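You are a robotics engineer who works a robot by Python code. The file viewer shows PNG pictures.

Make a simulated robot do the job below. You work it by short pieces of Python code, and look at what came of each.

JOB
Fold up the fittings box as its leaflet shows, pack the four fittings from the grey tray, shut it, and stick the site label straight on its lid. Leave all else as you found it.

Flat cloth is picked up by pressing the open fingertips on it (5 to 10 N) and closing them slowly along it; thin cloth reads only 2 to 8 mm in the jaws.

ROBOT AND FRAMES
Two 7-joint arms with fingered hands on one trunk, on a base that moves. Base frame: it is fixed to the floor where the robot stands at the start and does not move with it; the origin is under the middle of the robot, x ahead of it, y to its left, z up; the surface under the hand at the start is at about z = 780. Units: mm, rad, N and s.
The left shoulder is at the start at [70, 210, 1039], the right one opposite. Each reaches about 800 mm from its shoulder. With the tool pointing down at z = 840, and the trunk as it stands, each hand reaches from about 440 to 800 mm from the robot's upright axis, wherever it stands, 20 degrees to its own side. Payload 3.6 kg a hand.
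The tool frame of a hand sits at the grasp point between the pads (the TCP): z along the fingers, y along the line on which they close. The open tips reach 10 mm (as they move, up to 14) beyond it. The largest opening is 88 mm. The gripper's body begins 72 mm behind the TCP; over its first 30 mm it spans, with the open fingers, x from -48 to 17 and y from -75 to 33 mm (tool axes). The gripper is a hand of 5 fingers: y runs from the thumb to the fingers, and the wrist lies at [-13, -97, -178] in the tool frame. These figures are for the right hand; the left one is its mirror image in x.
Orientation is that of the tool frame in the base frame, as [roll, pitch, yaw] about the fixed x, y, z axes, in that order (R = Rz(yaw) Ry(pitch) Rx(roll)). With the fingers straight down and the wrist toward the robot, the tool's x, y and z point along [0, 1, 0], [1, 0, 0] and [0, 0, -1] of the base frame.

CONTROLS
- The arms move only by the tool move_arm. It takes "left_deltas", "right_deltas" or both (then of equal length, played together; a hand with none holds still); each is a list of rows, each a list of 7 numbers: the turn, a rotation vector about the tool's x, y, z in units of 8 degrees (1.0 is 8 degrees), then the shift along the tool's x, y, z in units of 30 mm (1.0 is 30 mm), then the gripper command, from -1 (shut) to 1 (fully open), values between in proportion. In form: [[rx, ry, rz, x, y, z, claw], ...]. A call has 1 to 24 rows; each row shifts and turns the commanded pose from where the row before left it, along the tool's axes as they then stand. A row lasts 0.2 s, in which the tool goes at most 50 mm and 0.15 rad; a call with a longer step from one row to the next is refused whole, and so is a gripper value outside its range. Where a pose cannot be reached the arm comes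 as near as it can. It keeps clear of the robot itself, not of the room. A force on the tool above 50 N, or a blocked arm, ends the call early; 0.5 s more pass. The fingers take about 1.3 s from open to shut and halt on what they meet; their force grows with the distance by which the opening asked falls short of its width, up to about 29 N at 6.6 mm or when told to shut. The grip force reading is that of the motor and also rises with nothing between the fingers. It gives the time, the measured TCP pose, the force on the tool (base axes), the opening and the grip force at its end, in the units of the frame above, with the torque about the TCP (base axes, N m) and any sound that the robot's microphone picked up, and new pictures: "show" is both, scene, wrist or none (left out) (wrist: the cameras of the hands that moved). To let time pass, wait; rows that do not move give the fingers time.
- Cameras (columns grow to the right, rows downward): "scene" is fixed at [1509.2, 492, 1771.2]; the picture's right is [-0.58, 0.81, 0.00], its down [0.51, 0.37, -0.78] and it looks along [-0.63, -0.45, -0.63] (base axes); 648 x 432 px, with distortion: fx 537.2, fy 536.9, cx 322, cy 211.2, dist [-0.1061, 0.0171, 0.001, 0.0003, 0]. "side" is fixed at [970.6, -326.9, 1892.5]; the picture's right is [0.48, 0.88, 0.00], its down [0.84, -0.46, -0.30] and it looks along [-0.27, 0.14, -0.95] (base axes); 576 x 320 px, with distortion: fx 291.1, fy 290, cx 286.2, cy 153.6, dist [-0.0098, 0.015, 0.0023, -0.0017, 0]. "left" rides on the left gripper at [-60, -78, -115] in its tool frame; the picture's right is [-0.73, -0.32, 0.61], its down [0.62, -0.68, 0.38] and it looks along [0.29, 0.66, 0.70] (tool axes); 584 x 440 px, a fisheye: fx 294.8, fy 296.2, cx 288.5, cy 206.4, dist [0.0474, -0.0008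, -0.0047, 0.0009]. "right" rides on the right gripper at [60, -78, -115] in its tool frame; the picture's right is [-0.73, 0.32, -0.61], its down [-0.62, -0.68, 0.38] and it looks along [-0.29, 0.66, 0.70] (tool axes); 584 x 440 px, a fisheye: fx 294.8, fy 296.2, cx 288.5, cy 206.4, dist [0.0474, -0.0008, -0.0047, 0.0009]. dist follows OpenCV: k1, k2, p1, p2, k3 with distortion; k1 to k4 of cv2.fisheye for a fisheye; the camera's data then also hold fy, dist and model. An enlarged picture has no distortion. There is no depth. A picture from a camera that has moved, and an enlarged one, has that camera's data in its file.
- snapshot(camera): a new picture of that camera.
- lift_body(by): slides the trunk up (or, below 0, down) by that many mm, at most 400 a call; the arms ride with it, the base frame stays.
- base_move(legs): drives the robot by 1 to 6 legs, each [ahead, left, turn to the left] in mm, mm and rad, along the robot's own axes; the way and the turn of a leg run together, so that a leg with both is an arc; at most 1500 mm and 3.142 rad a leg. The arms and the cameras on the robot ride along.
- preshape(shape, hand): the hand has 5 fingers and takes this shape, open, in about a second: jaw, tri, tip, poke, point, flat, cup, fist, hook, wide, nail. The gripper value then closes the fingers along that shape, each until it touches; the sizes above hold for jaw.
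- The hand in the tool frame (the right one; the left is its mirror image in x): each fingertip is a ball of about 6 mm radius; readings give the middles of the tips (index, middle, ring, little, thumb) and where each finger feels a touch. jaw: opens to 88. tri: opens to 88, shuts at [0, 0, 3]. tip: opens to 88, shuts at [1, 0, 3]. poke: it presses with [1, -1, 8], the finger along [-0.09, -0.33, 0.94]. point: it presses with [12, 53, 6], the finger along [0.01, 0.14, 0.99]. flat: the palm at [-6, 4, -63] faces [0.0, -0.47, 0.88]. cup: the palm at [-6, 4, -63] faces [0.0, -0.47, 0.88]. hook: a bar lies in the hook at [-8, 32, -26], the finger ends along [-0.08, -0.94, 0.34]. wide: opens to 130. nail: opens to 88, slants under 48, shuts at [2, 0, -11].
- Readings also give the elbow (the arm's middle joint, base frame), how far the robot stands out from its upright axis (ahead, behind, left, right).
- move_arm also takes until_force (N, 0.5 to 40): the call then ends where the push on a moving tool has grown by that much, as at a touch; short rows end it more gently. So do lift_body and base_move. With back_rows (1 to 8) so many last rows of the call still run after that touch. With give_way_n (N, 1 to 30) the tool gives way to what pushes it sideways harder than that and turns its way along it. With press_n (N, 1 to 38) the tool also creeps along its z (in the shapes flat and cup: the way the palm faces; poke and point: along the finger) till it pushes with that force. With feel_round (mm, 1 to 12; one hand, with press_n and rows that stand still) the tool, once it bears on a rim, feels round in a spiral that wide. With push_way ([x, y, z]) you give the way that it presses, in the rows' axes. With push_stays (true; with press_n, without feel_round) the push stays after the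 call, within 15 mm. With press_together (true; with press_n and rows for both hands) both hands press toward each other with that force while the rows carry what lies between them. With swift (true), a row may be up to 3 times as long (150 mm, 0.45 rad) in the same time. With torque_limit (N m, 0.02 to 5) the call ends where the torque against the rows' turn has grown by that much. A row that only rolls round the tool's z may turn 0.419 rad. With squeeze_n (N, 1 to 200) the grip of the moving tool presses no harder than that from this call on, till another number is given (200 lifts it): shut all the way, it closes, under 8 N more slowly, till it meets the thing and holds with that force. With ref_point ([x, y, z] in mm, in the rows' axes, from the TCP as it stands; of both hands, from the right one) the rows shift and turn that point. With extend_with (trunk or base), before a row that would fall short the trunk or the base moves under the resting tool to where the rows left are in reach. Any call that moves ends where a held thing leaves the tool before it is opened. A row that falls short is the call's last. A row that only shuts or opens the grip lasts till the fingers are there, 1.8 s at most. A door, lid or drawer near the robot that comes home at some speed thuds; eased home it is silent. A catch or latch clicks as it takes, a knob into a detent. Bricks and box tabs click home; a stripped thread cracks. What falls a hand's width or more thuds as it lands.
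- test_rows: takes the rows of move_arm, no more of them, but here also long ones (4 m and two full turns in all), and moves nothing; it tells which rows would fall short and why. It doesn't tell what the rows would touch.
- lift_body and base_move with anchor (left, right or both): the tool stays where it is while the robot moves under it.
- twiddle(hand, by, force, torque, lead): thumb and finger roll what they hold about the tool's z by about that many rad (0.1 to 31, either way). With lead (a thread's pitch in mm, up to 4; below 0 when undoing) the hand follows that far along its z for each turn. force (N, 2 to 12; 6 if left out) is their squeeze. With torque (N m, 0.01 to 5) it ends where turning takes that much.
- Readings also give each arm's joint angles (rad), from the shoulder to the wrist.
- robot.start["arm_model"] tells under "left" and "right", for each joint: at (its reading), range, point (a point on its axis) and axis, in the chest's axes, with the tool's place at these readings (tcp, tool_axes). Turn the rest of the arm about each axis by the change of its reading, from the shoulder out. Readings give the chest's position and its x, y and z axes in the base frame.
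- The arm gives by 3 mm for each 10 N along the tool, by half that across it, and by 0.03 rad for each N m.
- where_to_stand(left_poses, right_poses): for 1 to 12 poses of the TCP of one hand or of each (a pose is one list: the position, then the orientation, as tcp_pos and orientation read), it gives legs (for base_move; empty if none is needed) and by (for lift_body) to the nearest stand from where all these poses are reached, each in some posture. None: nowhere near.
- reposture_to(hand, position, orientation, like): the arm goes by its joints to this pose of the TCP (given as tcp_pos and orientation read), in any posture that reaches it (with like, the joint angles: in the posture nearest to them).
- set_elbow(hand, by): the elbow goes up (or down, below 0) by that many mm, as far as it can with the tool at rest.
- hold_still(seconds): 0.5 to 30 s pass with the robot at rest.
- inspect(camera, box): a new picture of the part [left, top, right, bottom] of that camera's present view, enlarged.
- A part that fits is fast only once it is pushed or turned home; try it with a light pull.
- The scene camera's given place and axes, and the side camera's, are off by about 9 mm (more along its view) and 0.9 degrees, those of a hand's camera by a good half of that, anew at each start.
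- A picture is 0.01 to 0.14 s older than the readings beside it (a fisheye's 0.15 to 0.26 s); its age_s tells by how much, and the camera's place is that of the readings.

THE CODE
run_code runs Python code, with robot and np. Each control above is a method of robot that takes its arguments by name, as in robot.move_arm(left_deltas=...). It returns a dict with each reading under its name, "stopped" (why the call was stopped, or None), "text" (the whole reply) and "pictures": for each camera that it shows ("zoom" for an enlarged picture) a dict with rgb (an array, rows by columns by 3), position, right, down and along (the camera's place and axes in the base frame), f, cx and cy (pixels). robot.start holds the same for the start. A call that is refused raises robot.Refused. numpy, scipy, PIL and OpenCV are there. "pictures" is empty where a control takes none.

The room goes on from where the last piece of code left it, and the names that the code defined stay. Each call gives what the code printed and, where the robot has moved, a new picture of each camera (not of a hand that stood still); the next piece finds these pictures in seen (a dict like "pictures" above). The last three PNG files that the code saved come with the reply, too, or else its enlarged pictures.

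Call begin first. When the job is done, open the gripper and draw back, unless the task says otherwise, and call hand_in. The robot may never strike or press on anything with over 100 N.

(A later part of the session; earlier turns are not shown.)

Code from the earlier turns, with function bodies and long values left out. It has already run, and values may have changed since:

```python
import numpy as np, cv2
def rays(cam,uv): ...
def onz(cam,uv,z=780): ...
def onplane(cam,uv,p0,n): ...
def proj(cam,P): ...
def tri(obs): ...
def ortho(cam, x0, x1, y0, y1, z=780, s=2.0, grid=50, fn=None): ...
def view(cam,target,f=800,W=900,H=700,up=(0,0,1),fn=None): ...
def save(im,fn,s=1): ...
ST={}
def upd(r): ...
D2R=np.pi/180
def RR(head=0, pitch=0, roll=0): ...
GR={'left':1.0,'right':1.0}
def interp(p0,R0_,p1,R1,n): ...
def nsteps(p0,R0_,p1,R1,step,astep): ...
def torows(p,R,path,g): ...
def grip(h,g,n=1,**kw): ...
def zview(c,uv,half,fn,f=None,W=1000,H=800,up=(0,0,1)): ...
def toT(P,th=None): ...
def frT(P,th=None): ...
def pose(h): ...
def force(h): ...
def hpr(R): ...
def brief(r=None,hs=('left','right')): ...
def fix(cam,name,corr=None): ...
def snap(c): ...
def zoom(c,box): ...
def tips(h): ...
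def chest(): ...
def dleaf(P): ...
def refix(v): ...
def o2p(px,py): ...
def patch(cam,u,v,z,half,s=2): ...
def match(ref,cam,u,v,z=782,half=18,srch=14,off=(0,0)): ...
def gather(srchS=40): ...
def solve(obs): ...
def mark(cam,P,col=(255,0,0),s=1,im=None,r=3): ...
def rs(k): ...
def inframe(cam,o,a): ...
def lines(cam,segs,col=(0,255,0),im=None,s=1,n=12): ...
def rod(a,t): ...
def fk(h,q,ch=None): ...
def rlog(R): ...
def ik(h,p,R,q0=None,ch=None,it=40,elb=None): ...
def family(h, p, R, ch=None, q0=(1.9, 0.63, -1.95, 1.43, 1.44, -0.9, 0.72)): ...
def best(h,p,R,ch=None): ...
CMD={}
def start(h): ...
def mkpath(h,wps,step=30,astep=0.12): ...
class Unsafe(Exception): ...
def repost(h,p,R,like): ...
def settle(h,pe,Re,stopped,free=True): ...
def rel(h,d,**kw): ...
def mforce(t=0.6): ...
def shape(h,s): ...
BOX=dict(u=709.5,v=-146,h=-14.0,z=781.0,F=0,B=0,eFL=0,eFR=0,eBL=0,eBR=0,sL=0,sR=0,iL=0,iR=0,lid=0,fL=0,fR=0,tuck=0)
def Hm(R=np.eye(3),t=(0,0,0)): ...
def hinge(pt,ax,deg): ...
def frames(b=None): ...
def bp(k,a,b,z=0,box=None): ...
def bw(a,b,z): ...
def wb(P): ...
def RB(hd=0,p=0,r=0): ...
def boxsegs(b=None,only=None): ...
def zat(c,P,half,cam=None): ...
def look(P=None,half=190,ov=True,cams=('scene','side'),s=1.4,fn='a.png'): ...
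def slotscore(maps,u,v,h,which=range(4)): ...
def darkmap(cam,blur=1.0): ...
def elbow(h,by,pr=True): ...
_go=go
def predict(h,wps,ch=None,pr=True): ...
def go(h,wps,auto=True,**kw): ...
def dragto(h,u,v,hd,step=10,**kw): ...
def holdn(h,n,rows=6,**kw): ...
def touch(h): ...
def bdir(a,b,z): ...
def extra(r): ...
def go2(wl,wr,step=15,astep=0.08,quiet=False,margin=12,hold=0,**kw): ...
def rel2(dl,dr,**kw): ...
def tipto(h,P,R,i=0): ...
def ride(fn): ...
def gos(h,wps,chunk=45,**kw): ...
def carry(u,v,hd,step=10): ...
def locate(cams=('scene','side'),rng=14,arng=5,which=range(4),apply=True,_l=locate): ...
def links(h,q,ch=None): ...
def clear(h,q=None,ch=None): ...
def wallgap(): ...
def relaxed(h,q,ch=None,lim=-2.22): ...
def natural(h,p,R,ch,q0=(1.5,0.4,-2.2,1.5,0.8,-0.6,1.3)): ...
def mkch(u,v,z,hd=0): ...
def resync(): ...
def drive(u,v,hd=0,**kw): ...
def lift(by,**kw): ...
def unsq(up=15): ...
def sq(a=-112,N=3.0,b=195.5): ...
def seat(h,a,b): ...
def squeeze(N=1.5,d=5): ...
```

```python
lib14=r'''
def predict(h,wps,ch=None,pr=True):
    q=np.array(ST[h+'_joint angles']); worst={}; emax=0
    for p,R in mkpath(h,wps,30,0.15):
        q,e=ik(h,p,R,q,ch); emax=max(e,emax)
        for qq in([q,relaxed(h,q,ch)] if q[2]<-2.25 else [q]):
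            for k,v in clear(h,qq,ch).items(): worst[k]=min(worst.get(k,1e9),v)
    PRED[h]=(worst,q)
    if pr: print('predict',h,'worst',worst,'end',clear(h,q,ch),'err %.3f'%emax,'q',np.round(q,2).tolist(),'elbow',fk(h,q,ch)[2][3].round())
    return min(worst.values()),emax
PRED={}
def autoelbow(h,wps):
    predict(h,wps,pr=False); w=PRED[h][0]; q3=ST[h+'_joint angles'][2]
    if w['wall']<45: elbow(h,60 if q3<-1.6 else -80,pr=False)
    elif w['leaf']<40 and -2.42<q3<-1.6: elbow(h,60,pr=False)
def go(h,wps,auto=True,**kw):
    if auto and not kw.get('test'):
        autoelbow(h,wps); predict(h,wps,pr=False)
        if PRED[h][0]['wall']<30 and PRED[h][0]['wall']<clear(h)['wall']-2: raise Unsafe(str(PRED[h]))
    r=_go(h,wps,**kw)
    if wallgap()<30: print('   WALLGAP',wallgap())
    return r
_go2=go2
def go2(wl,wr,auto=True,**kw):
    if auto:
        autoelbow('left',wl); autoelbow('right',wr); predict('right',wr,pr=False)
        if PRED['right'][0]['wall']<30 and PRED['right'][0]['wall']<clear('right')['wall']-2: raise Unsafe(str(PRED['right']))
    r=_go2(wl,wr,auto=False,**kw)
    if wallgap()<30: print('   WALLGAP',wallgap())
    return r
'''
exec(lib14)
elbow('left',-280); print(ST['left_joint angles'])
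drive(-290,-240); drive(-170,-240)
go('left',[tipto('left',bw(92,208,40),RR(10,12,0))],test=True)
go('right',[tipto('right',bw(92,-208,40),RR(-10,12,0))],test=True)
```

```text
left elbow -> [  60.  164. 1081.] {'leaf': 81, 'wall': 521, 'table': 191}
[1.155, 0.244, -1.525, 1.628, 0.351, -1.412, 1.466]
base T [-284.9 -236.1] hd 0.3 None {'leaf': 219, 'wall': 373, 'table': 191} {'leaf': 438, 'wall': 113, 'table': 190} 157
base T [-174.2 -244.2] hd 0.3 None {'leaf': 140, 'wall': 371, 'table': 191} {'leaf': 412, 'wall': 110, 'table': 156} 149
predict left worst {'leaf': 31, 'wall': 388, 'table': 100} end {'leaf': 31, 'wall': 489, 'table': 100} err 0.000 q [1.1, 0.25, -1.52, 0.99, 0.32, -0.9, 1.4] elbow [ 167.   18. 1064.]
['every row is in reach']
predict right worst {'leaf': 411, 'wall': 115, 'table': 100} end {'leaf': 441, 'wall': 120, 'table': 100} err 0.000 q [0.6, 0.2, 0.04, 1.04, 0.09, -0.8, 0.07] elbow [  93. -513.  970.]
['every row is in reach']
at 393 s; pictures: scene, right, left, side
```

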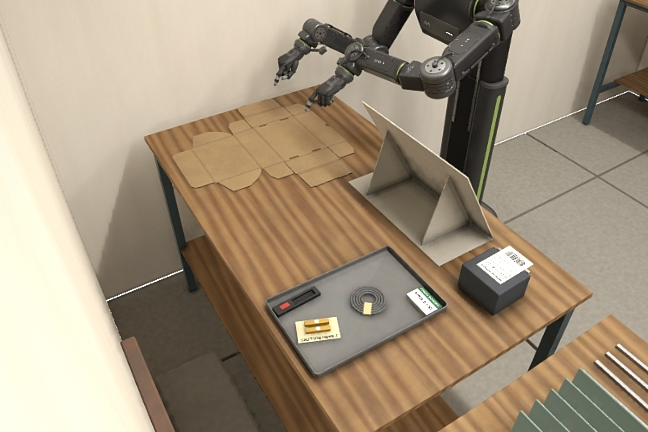

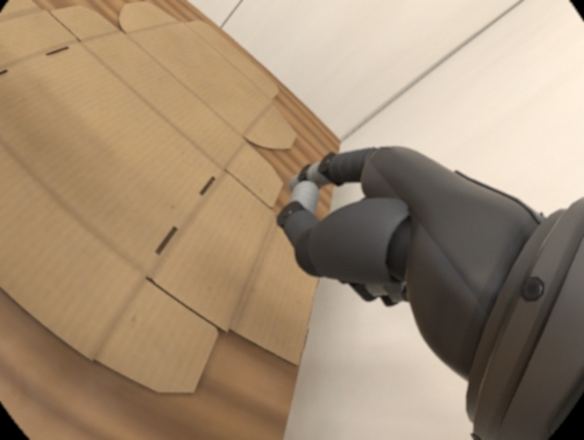

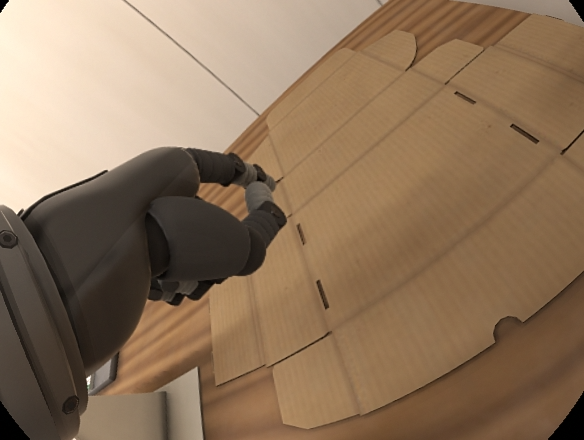

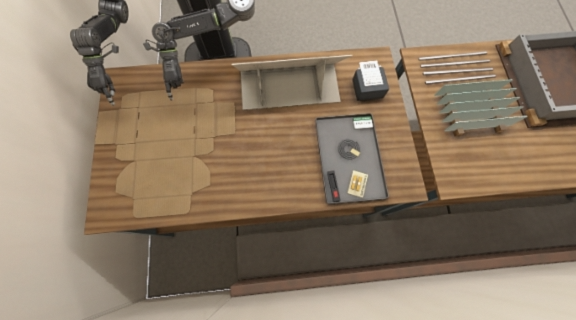

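```python
go('left',[tipto('left',bw(-20,170,50),RR(15,12,0))],quiet=True); elbow('left',-150); print(ST['left_joint angles'])
go('left',[tipto('left',bw(92,208,40),RR(18,12,0))])
go('right',[tipto('right',bw(92,-208,40),RR(-10,12,0))])
locate(rng=6,arng=2)
seat('left',92,208); seat('right',92,-208); squeeze(0.8)
rel2(bdir(-8,0,0),bdir(-8,0,0),step=3,quiet=True); BOX['u']-=0
carry(420,-354,0); carry(375,-354,0); locate(rng=10,arng=3)
```

```text
left elbow -> [ 34. -36. 937.] {'leaf': 116, 'wall': 439, 'table': 110}
[0.396, 0.038, -0.646, 1.515, -0.41, -1.272, 0.941]
left [ 513.3 -151.5  813.3] hpr [17.7 12.   0.2] F [ 0.5 -0.2 -0.4] w 0.0 gf 0.1 elb [118. -58. 999.]
right [ 512.2 -565.   813.6] hpr [-10.   12.   -0.1] F [0.8 0.6 0.2] w 0.2 gf 0.1 elb [  87. -521.  977.]
box [ 476.1 -353.4   -0.3] score 2.58 [('scene', [-3.6, -2.8, 0.6]), ('side', [0.3, 1.6, -0.5])]
left seated [ 93.2 208.4   2.7] [ 1.4 -0.2  1.1] True {'leaf': 63, 'wall': 469, 'table': 61}
right seated [  90.7 -207.7    1.9] [-0.4  0.6  2.5] True {'leaf': 445, 'wall': 119, 'table': 61}
0 [-0.2  0.8  1.4] [ 0.  -1.1  2. ] [ 90.7 201.6   1.7] [  91.4 -200.6    0.7]
{'left': array([0.4, 0.2, 1.5]), 'right': array([ 0.7, -0. ,  2. ])} {'leaf': 73, 'wall': 467, 'table': 62} {'leaf': 430, 'wall': 125, 'table': 62} 124
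{'left': array([0.6, 0.4, 0.7]), 'right': array([-0.2,  0.1,  0.4])} {'leaf': 89, 'wall': 465, 'table': 63} {'leaf': 427, 'wall': 121, 'table': 63} 125
box [ 375.  -356.3   -0.4] score 2.37 [('scene', [-3.6, -1.7, 0.6]), ('side', [0.5, 0.7, -0.0])]
at 413 s; pictures: scene, right, left, side
```

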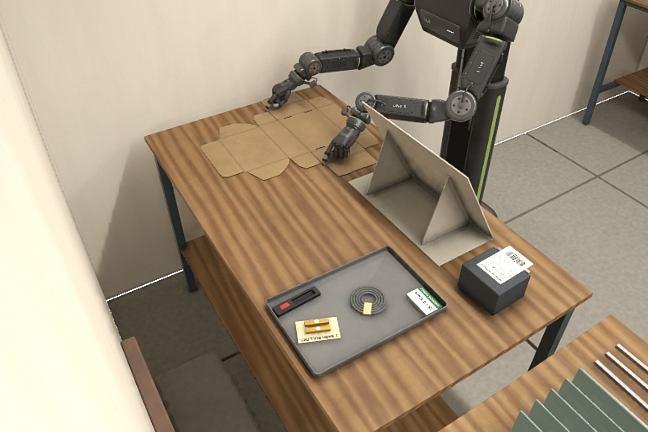

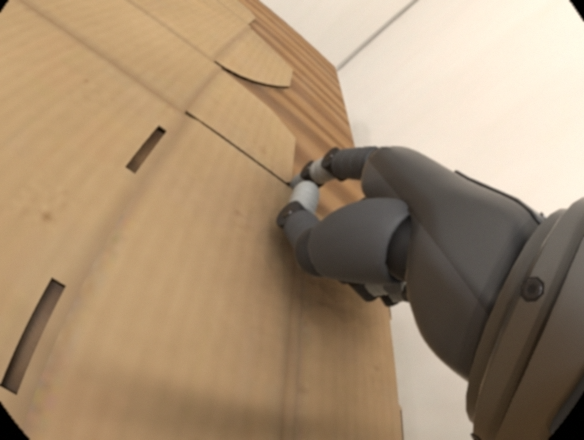

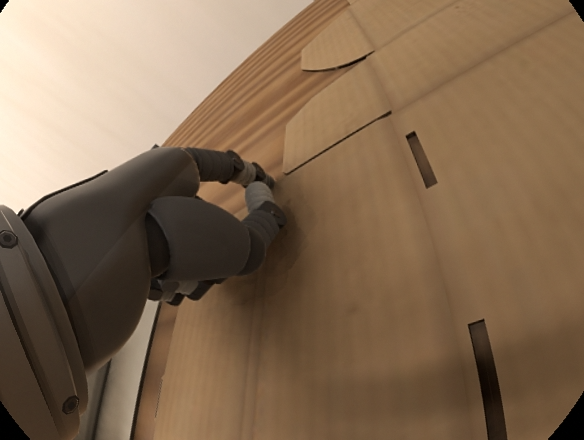

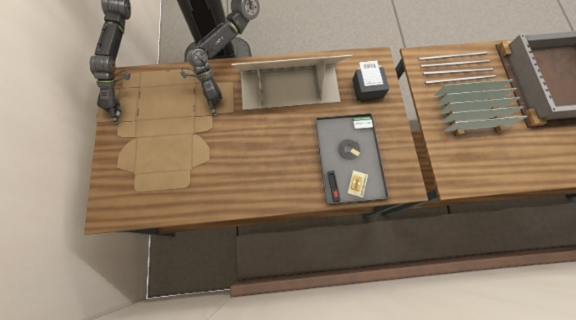

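```python
squeeze(0.8,1)
b0=toT([*ST['robot x, y, heading'][:2],0]); drive(b0[0]-130,b0[1]+4); b1=toT([*ST['robot x, y, heading'][:2],0])
BOX['u']+=b1[0]-b0[0]; BOX['v']+=b1[1]-b0[1]; locate(cams=('side','left','right'),rng=10,arng=3); print(mforce(),wb(tips('left')[0]),wb(tips('right')[0]))
sd=zoom('side',[90,30,260,130]); ortho(sd,80,460,-680,0,z=780,s=1.6,fn='a.png')
```

```text
0 [0.3 1.4 1.5] [-0.7 -1.3  1.3] [ 81.4 204.    4. ] [  85.1 -198.5    4.3]
base T [-301.7 -237.8] hd 0.4 None {'leaf': 90, 'wall': 469, 'table': 62} {'leaf': 433, 'wall': 126, 'table': 63} 133
box [ 267.4 -361.1    6.5] score 2.51 [('side', [-2.0, -1.5, 0.0]), ('left', [2.1, 1.9, 1.3]), ('right', [3.4, 0.5, -0.7])]
{'left': array([-0.5, -0.1,  0.8]), 'right': array([0.4, 1. , 2.4])} [ 86.6 205.    3.8] [  40.2 -194.7    4.4]
at 417 s; pictures: scene, right, left, side, a.png
```

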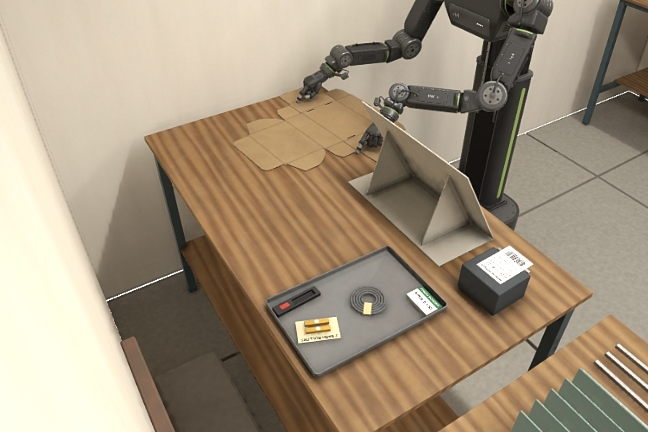

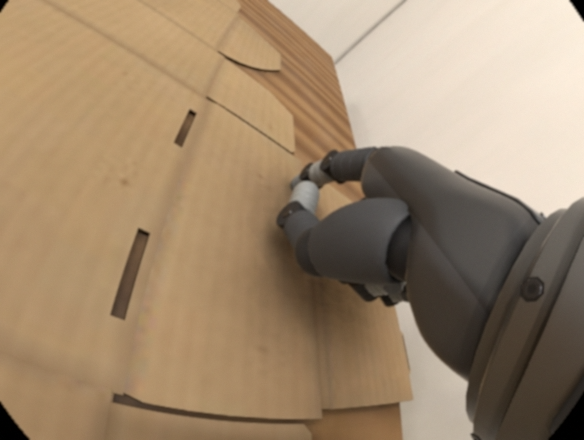

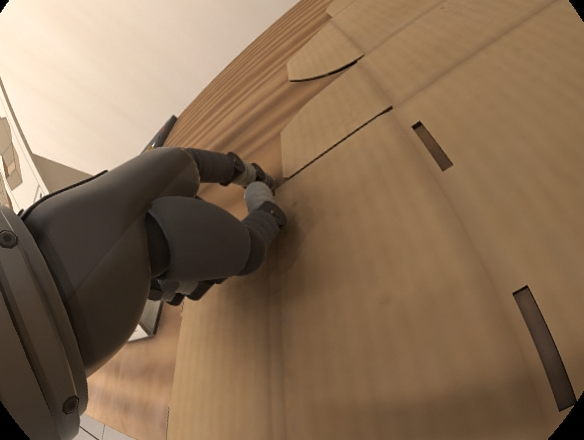

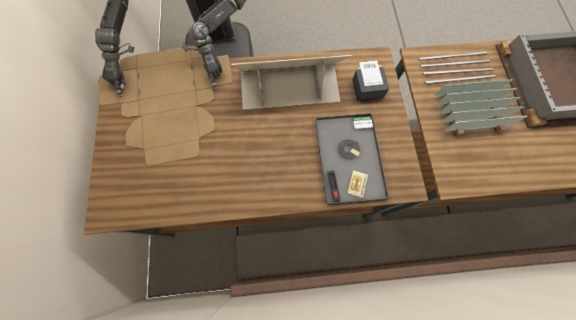

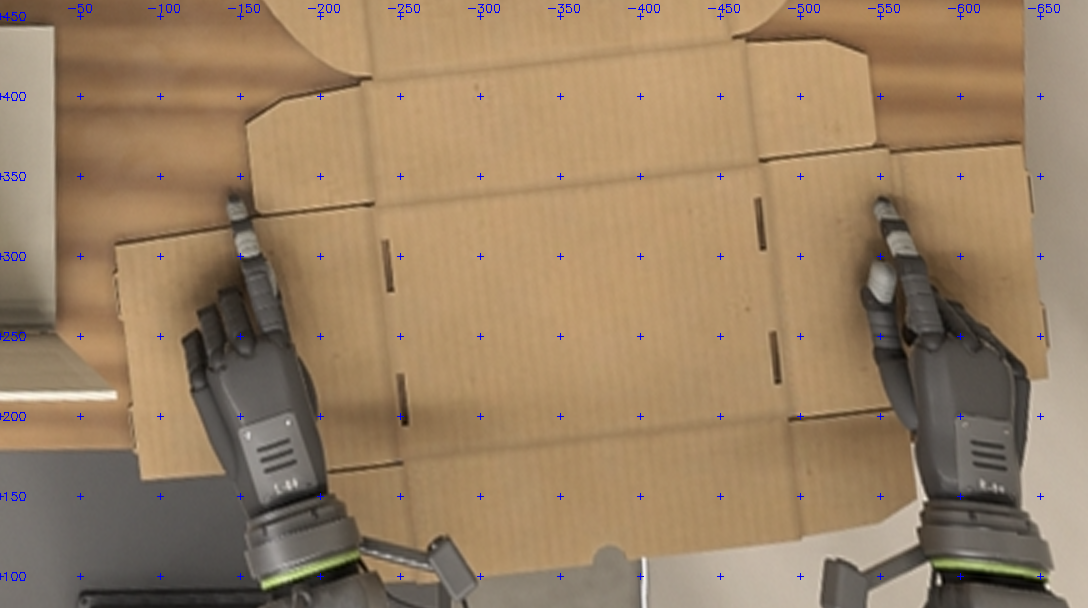

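```python
rel('right',(0,0,14),quiet=True); rel('left',bdir(5,5,0),quiet=True); rel('left',(0,0,10),quiet=True)
locate(cams=('side','left','right'),rng=4,arng=1)
seat('left',92,208); seat('right',92,-208); squeeze(0.8)
rel2(bdir(-7,0,0),bdir(-7,0,0),step=3,quiet=True)
carry(250,-358,2.5,step=6); carry(234,-355,0,step=6); locate(cams=('side','left','right'),rng=10,arng=3)
print(wb(tips('left')[0]),wb(tips('right')[0]))
rel2(bdir(6,6,0),bdir(6,-6,0),quiet=True); rel2((0,0,60),(0,0,60),quiet=True)
locate(cams=('scene','side','left','right'),rng=4,arng=1)
```

```text
box [ 268.  -361.5    6.3] score 2.59 [('side', [-4.0, -1.6, 0.2]), ('left', [1.4, 2.9, -0.2]), ('right', [0.0, -0.3, -1.0])]
left seated [ 92.5 207.4   1.5] [ 0.3 -0.3  1.2] True {'leaf': 86, 'wall': 471, 'table': 63}
right seated [  91.4 -207.9    2.4] [0.7 0.3 1.7] True {'leaf': 433, 'wall': 124, 'table': 61}
0 [0.2 0.4 1.8] [ 0.4 -1.5  2.9] [ 91.2 202.8   1.9] [  94.  -203.8    0.6]
{'left': array([0.5, 0.3, 1.2]), 'right': array([1.4, 0. , 2.1])} {'leaf': 95, 'wall': 466, 'table': 63} {'leaf': 438, 'wall': 122, 'table': 62} 126
{'left': array([0.5, 0. , 1.1]), 'right': array([ 1. , -0.1,  3.1])} {'leaf': 97, 'wall': 466, 'table': 64} {'leaf': 444, 'wall': 119, 'table': 62} 124
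box [ 239.  -355.4   -0.4] score 2.45 [('side', [0.2, -1.6, 0.4]), ('left', [1.5, 2.4, 0.1]), ('right', [-2.3, -0.2, -0.2])]
[ 79.3 206.1   1.9] [  80.4 -203.9    1.6]
box [ 237.7 -356.9   -1.2] score 3.06 [('scene', [-2.4, -3.2, 0.9]), ('side', [-1.4, -0.1, 1.3]), ('left', [0.1, 3.4, 0.4]), ('right', [3.7, 0.9, -0.6])]
at 436 s; pictures: scene, right, left, side
```

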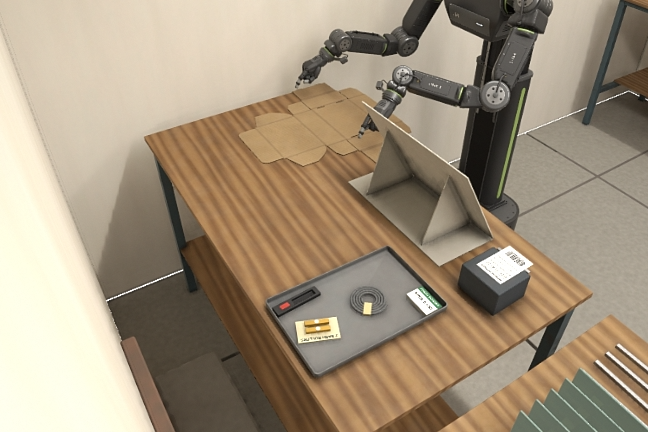

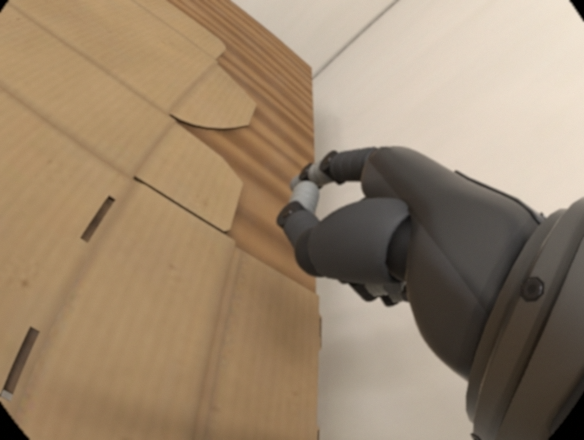

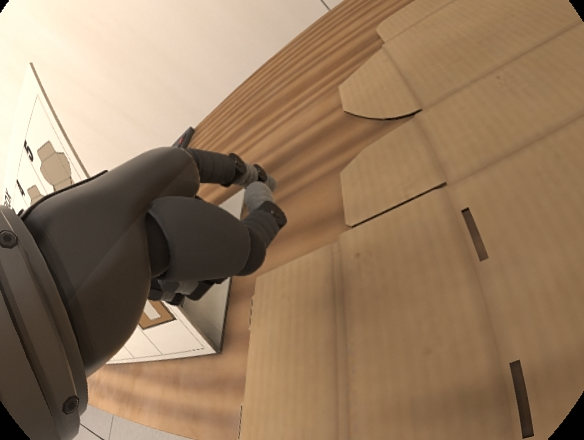

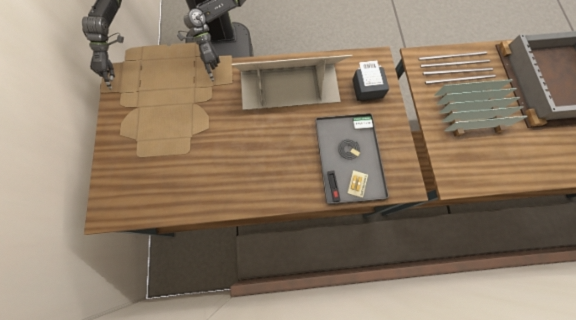

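```python
BOX.update(u=238,v=-356,h=-0.6)
drive(-385,-250); lift(-60)
go('left',[tipto('left',bw(10,80,70),RB(-60,0,0)),tipto('left',bw(10,80,5),RB(-60,0,0))],test=True)
go('right',[tipto('right',bw(-190,-40,70),RB(5,40,0)),tipto('right',bw(-190,-30,-25),RB(5,55,0)),tipto('right',bw(-140,-30,-20),RB(5,55,0)),tipto('right',bw(-90,-30,60),RB(5,45,0)),tipto('right',bw(-40,-30,55),RB(5,25,0))],test=True)
```

```text
base T [-390. -251.] hd 0.3 None {'leaf': 134, 'wall': 457, 'table': 146} {'leaf': 494, 'wall': 95, 'table': 144} 106
chest [-386.8 -249.2 1150.6] None {'leaf': 122, 'wall': 458, 'table': 96} {'leaf': 481, 'wall': 96, 'table': 95} 106
predict left worst {'leaf': 116, 'wall': 462, 'table': 92} end {'leaf': 116, 'wall': 484, 'table': 92} err 0.000 q [0.98, 0.23, -1.01, 0.97, 1.22, -0.98, -0.59] elbow [-59.   8. 994.]
['every row is in reach']
predict right worst {'leaf': 359, 'wall': 102, 'table': 109} end {'leaf': 359, 'wall': 171, 'table': 144} err 0.000 q [0.01, 0.06, -0.14, 1.98, -0.04, -0.9, 0.11] elbow [-286. -472.  844.]
['every row is in reach']
at 440 s; pictures: scene, right, left, side
```

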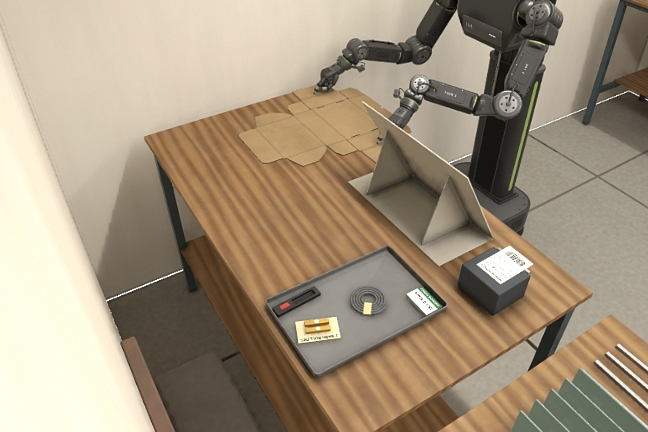

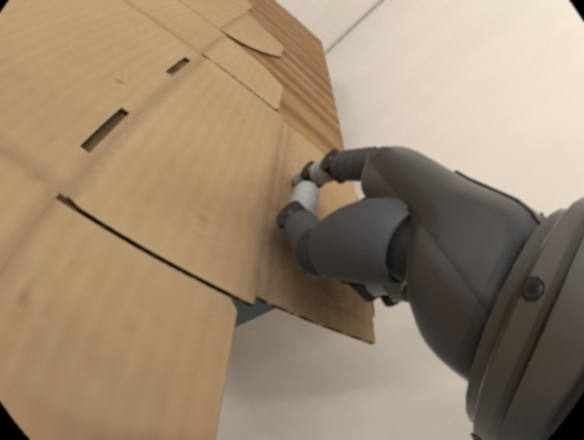

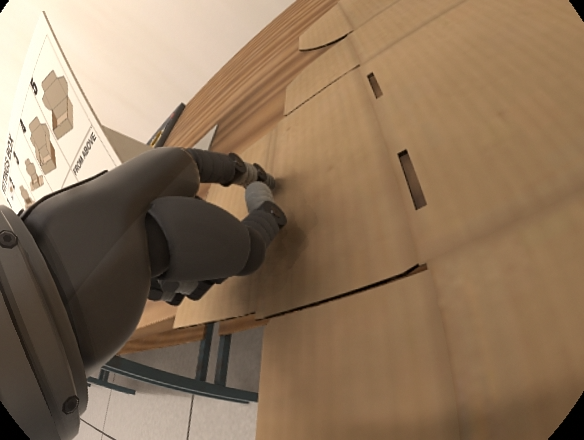

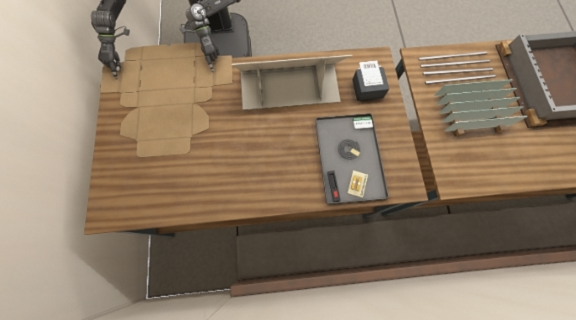

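```python
print(mforce(),wb(tips('left')[0]),wb(tips('right')[0]))
rel2((0,0,60),(0,0,60),quiet=True)
go('left',[tipto('left',bw(10,80,70),RB(-60,0,0)),tipto('left',bw(10,80,14),RB(-60,0,0))],quiet=True)
go('right',[tipto('right',bw(-195,-40,70),RB(5,40,0))],quiet=True)
locate(cams=('scene','side','left','right'),rng=4,arng=1)
rel('left',(0,0,-15),step=3,until_force=2,quiet=True); holdn('left',10)
go('right',[tipto('right',bw(-195,-30,-28),RB(5,55,0)),tipto('right',bw(-140,-30,-26),RB(5,55,0))],step=15)
```

```text
{'left': array([ 0.1, -0.4,  1.7]), 'right': array([-1.9,  0. ,  4.2])} [ -0.3 195.9   7.3] [   3.9 -220.3    3.9]
box [ 236.5 -358.3    0.2] score 3.00 [('scene', [-0.1, -2.8, -0.7]), ('side', [2.8, 0.8, -0.3]), ('left', [1.9, 1.1, 0.0]), ('right', [0.6, 4.9, -1.5])]
STOPPED: stopped in row 5 (left hand): the force on the tool changed by as much as was asked; the commanded pose now lies on the row's line, as far along as the tool got
left [ 235.5 -223.8  786.9] hpr [-60.3   0.   -0.2] F [-0.4 -0.7  1.1] w 80.7 gf 0.0 elb [-67.  -1. 981.]
   err [1.4 1.1 6.3] ang 0.3
left [ 234.4 -225.7  785.5] hpr [-60.6   1.   -0.3] F [-2.2  3.2 10.7] w 0.0 gf 0.1 elb [-63.  -1. 982.]
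right [  68.4 -405.   712.9] hpr [ 5.  54.5  0.1] F [-0.   0.3 -0.5] w 0.2 gf 0.0 elb [-399. -452.  855.]
at 454 s; pictures: scene, right, left, side
```

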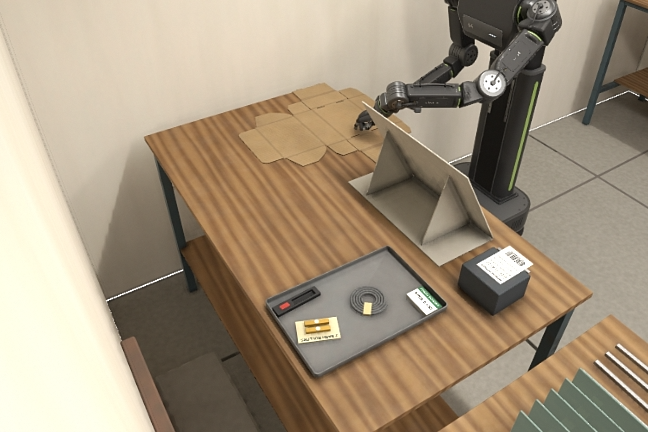

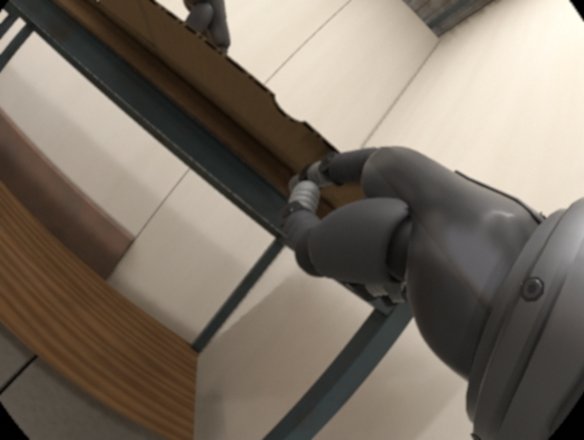

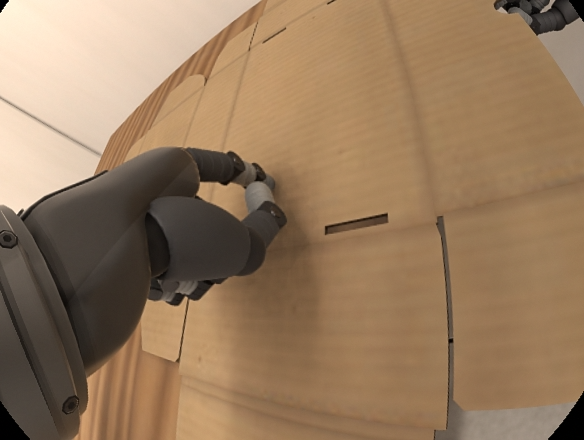

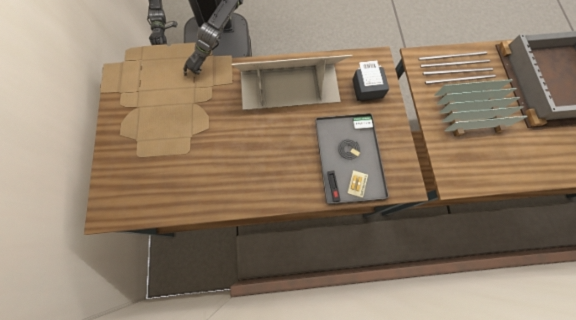

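```python
def arcF(th,r=60,off=8,b=-30):
    t=th*D2R; return bw(-79-r*np.cos(t)-off*np.sin(t),b,r*np.sin(t)-off*np.cos(t))
for th in(0,10,20,30,45,60):
    go('right',[tipto('right',arcF(th),RB(5,55-th*0.1,0))],step=5,quiet=True); t=touch('right'); f=mforce(0.8); print(th,f['right'],f['left'],t)
BOX['F']=60; look(P=bw(-40,0,30),half=170)
```

```text
0 [-0.5 -0.6 -1.8] [-1.1  1.9 10.2] {'I': [-158.8, -34.0, 6.3]}
10 [-0.  -0.8 -2.9] [-1.5  1.7 10.2] {'I': [-157.0, -32.7, 16.4]}
20 [-1.1 -0.9 -3.3] [-0.4  1.4 10.2] {'I': [-149.3, -32.3, 25.3]}
30 [-1.3 -1.2 -3.5] [ 0.7  0.5 11. ] {'I': [-149.7, -32.1, 35.1]}
45 [-3.6 -1.9 -4. ] [ 2.5 -0.6 11.3] {'I': [-135.1, -34.2, 47.0]}
60 [-4.3 -1.7 -3.6] [ 4.  -1.4 11.6] {'I': [-114.9, -34.8, 52.3]}
at 466 s; pictures: scene, right, left, side, a.png
```

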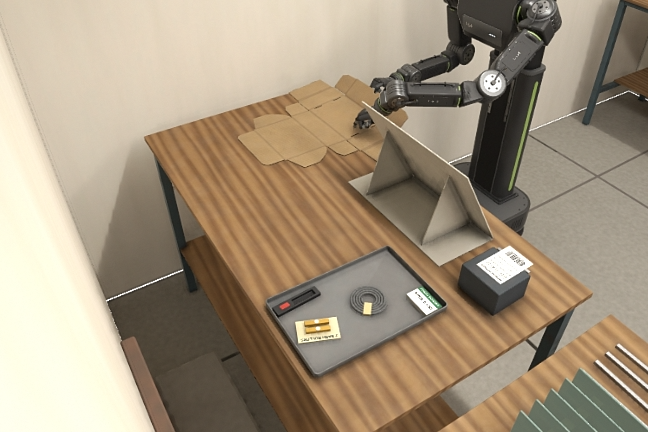

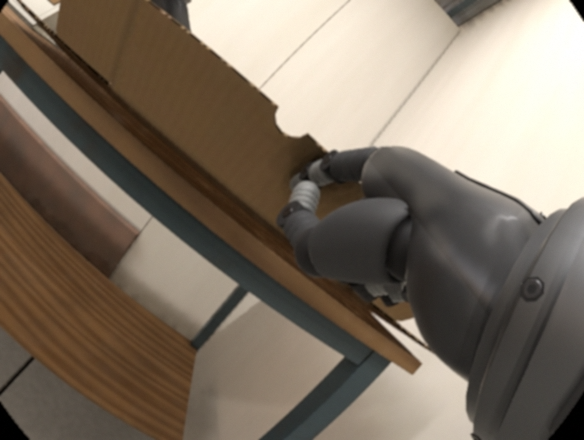

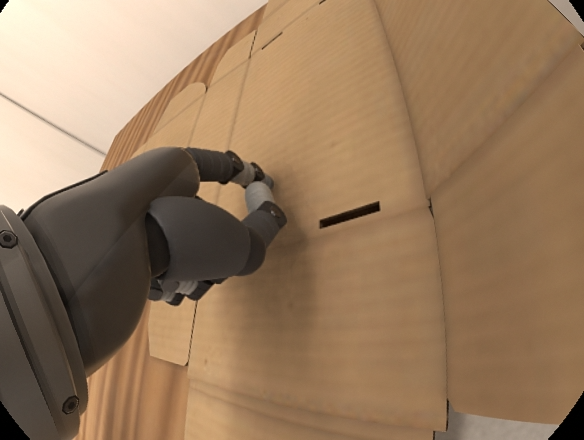

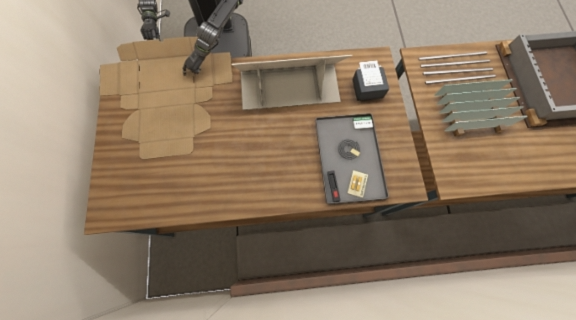

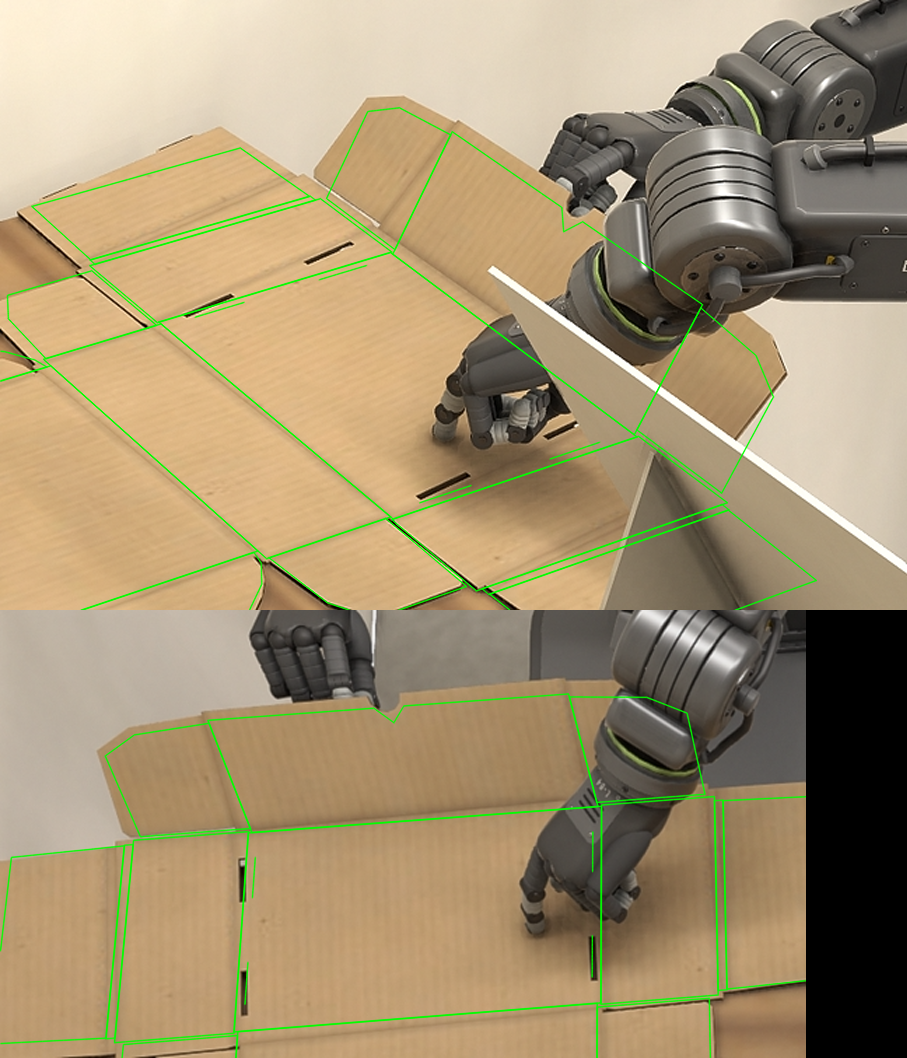

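```python
for th in(50,40,30,20,10,0,-12):
    go('right',[tipto('right',arcF(th),RB(5,55-th*0.1,0))],step=5,quiet=True); t=touch('right'); f=mforce(0.8); print(th,f['right'],f['left'],t)
locate(cams=('scene','side'),rng=8,arng=3)
BOX['F']=20; look(P=bw(-40,0,30),half=170)
```

```text
50 [-1.4  0.3 -3.9] [ 3.7 -1.6  9.9] {'I': [-115.0, -31.7, 39.7]}
40 [-1.  -0.3 -2.7] [0.9 0.2 8.6] {'I': [-127.7, -32.2, 39.0]}
30 [-0.3 -0.2 -2. ] [-0.4  1.7  9.3] {'I': [-132.3, -33.0, 30.0]}
20 [-0.  -0.3 -0.3] [-1.   2.7  9.2] {}
10 [ 0.1 -0.2  0. ] [-0.4  3.   9. ] {}
0 [-0.1  0.2 -0.3] [-0.1  2.5  9.6] {}
-12 [ 0.1 -0.1 -0.2] [-0.2  2.5  9.4] {}
box [ 238.2 -358.4    1.9] score 2.26 [('scene', [1.1, -2.7, -0.6]), ('side', [2.9, 2.4, -1.4])]
at 479 s; pictures: scene, right, left, side, a.png
```

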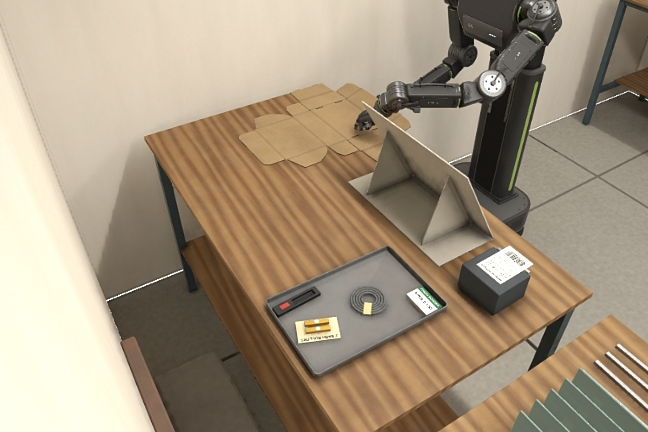

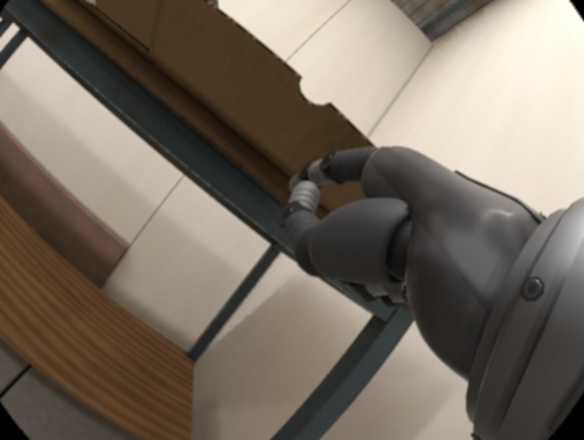

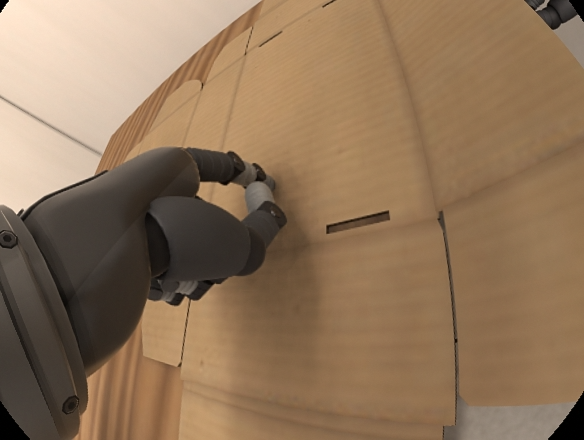

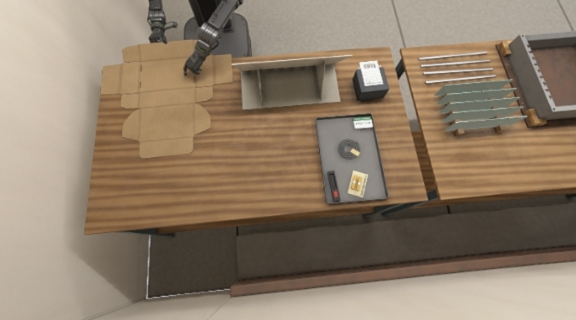

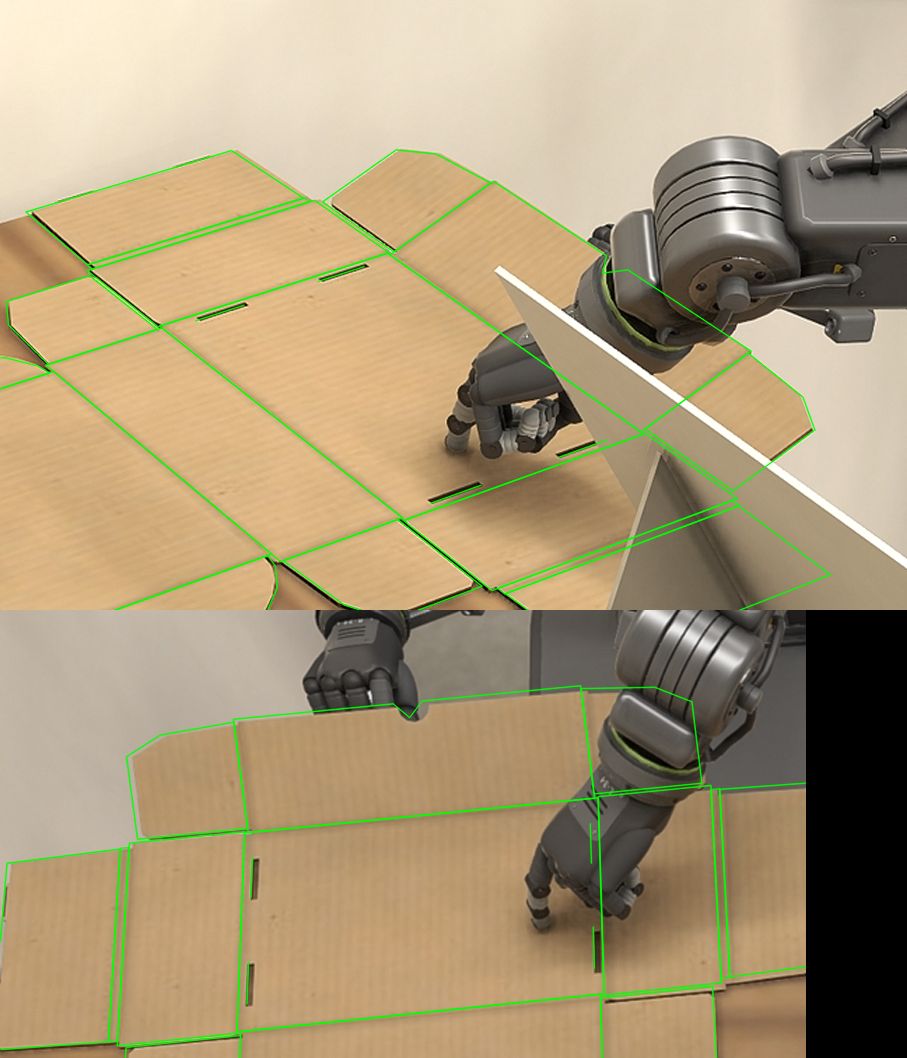

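```python
rel('left',(0,0,30),quiet=True); go('right',[tipto('right',bw(-200,-20,-20),RB(5,55,0))],quiet=True)
drive(-335,-255,anchor='both')
go('left',[tipto('left',bw(0,20,20),RB(-80,-8,0))])
locate(cams=('scene','side','left'),rng=4,arng=1)
rel('left',(0,0,-20),step=3,until_force=2,quiet=True)
def holdn(h,n,rows=6,**kw):
    way=(start(h)[1].T@[0,0,-1.]).tolist()
    r=upd(robot.move_arm(**{h+'_deltas':[[0,0,0,0,0,0,GR[h]]]*rows},press_n=n,push_stays=True,push_way=way,**kw)); extra(r); CMD[h]=pose(h); brief(r,[h]); return r
holdn('left',20); print(touch('left'))
go('right',[tipto('right',arcF(8,62,b=18),RB(5,55,0)),tipto('right',arcF(60,62,b=18),RB(5,50,0)),tipto('right',arcF(125,62,b=18),RB(5,30,0))],test=True)
```

```text
base T [-336.6 -252.6] hd 0.3 None {'leaf': 127, 'wall': 482, 'table': 117} {'leaf': 421, 'wall': 186, 'table': 268} 221
left [ 239.5 -284.1  807.6] hpr [-78.1  -7.9  -0.3] F [-0.7 -0.4  0.4] w 80.5 gf 0.1 elb [   4.  -30. 1004.]
box [ 238.5 -358.5    1.1] score 3.68 [('scene', [0.7, -2.7, 0.1]), ('side', [2.4, 2.4, -0.7]), ('left', [0.5, -0.7, -1.3])]
STOPPED: stopped in row 7 (left hand): the force on the tool changed by as much as was asked; the commanded pose now lies on the row's line, as far along as the tool got
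left [ 239.5 -285.9  794.5] hpr [-78.1  -7.6  -0.2] F [ 0.3 -0.2  1.2] w 0.2 gf 0.2 elb [   6.  -31. 1006.]
   err [ 0.8 -1.3  5.1] ang 0.4
left [ 240.8 -283.7  792.8] hpr [-78.2  -5.8  -0.3] F [-1.9  5.7 19.4] w 80.5 gf 0.1 elb [   4.  -33. 1006.]
{'I': [2.4, 16.9, -0.6]}
predict right worst {'leaf': 320, 'wall': 196, 'table': 146} end {'leaf': 320, 'wall': 206, 'table': 146} err 0.000 q [-0.23, -0.09, -0.19, 2.11, -0.16, -0.74, 0.03] elbow [-308. -429.  848.]
['every row is in reach']
at 487 s; pictures: scene, right, left, side
```

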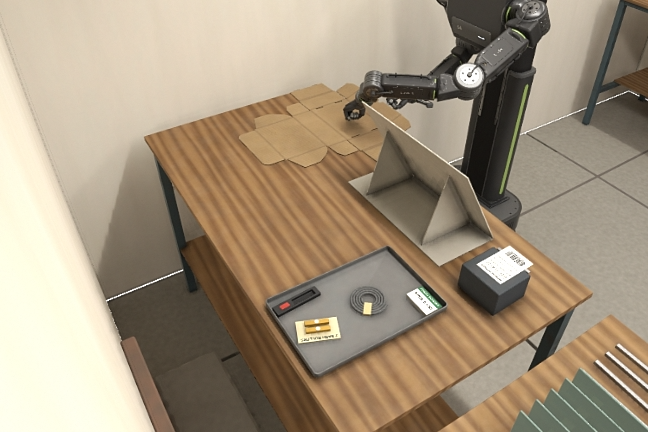

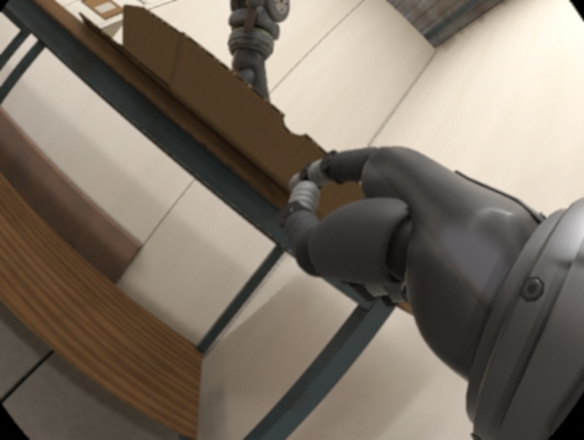

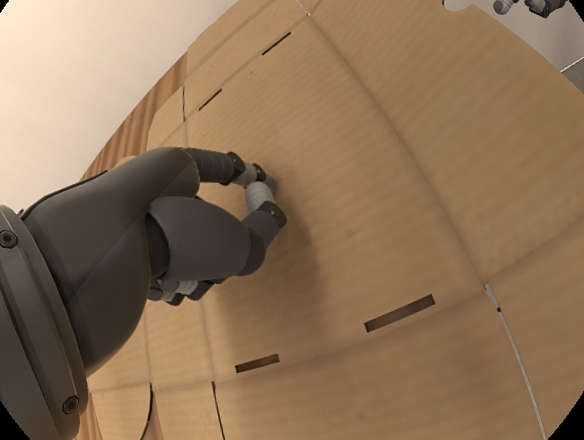

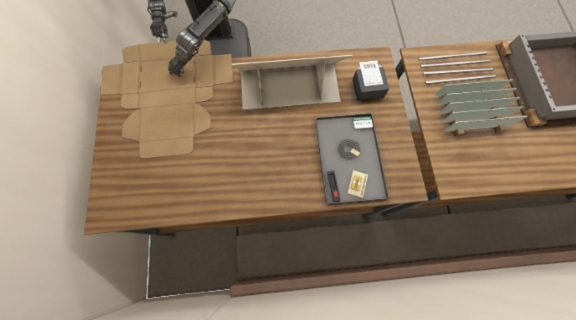

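```python
def pitchF(th): return 55-max(0,th-30)*0.27
for th in(8,30,50,70,90,105):
    go('right',[tipto('right',arcF(th,62,b=18),RB(5,pitchF(th),0))],step=6,quiet=True); t=touch('right'); f=mforce(0.8); print(th,f['right'],f['left'],t)
BOX['F']=105; look(P=bw(-40,0,30),half=170)
```

```text
8 [ 0.  -0.   0.2] [-1.7  5.7 19.3] {}
30 [-0.2 -0.2 -2.3] [-1.8  5.  19.2] {'I': [-144.8, 15.2, 31.3]}
50 [-2.2 -0.4 -3.8] [-1.2  5.  18.4] {'I': [-124.1, 16.6, 47.8]}
70 [-3.3  0.8 -1.9] [ 0.1  2.4 19. ] {'I': [-100.6, 16.6, 57.8]}
90 [-3.7  1.6 -0.1] [-0.1  3.9 21.4] {'I': [-82.6, 16.7, 60.7]}
105 [-3.3 -0.7 -0.4] [ 0.3  3.1 20.3] {'I': [-64.2, 14.9, 60.7]}
at 504 s; pictures: scene, right, left, side, a.png
```

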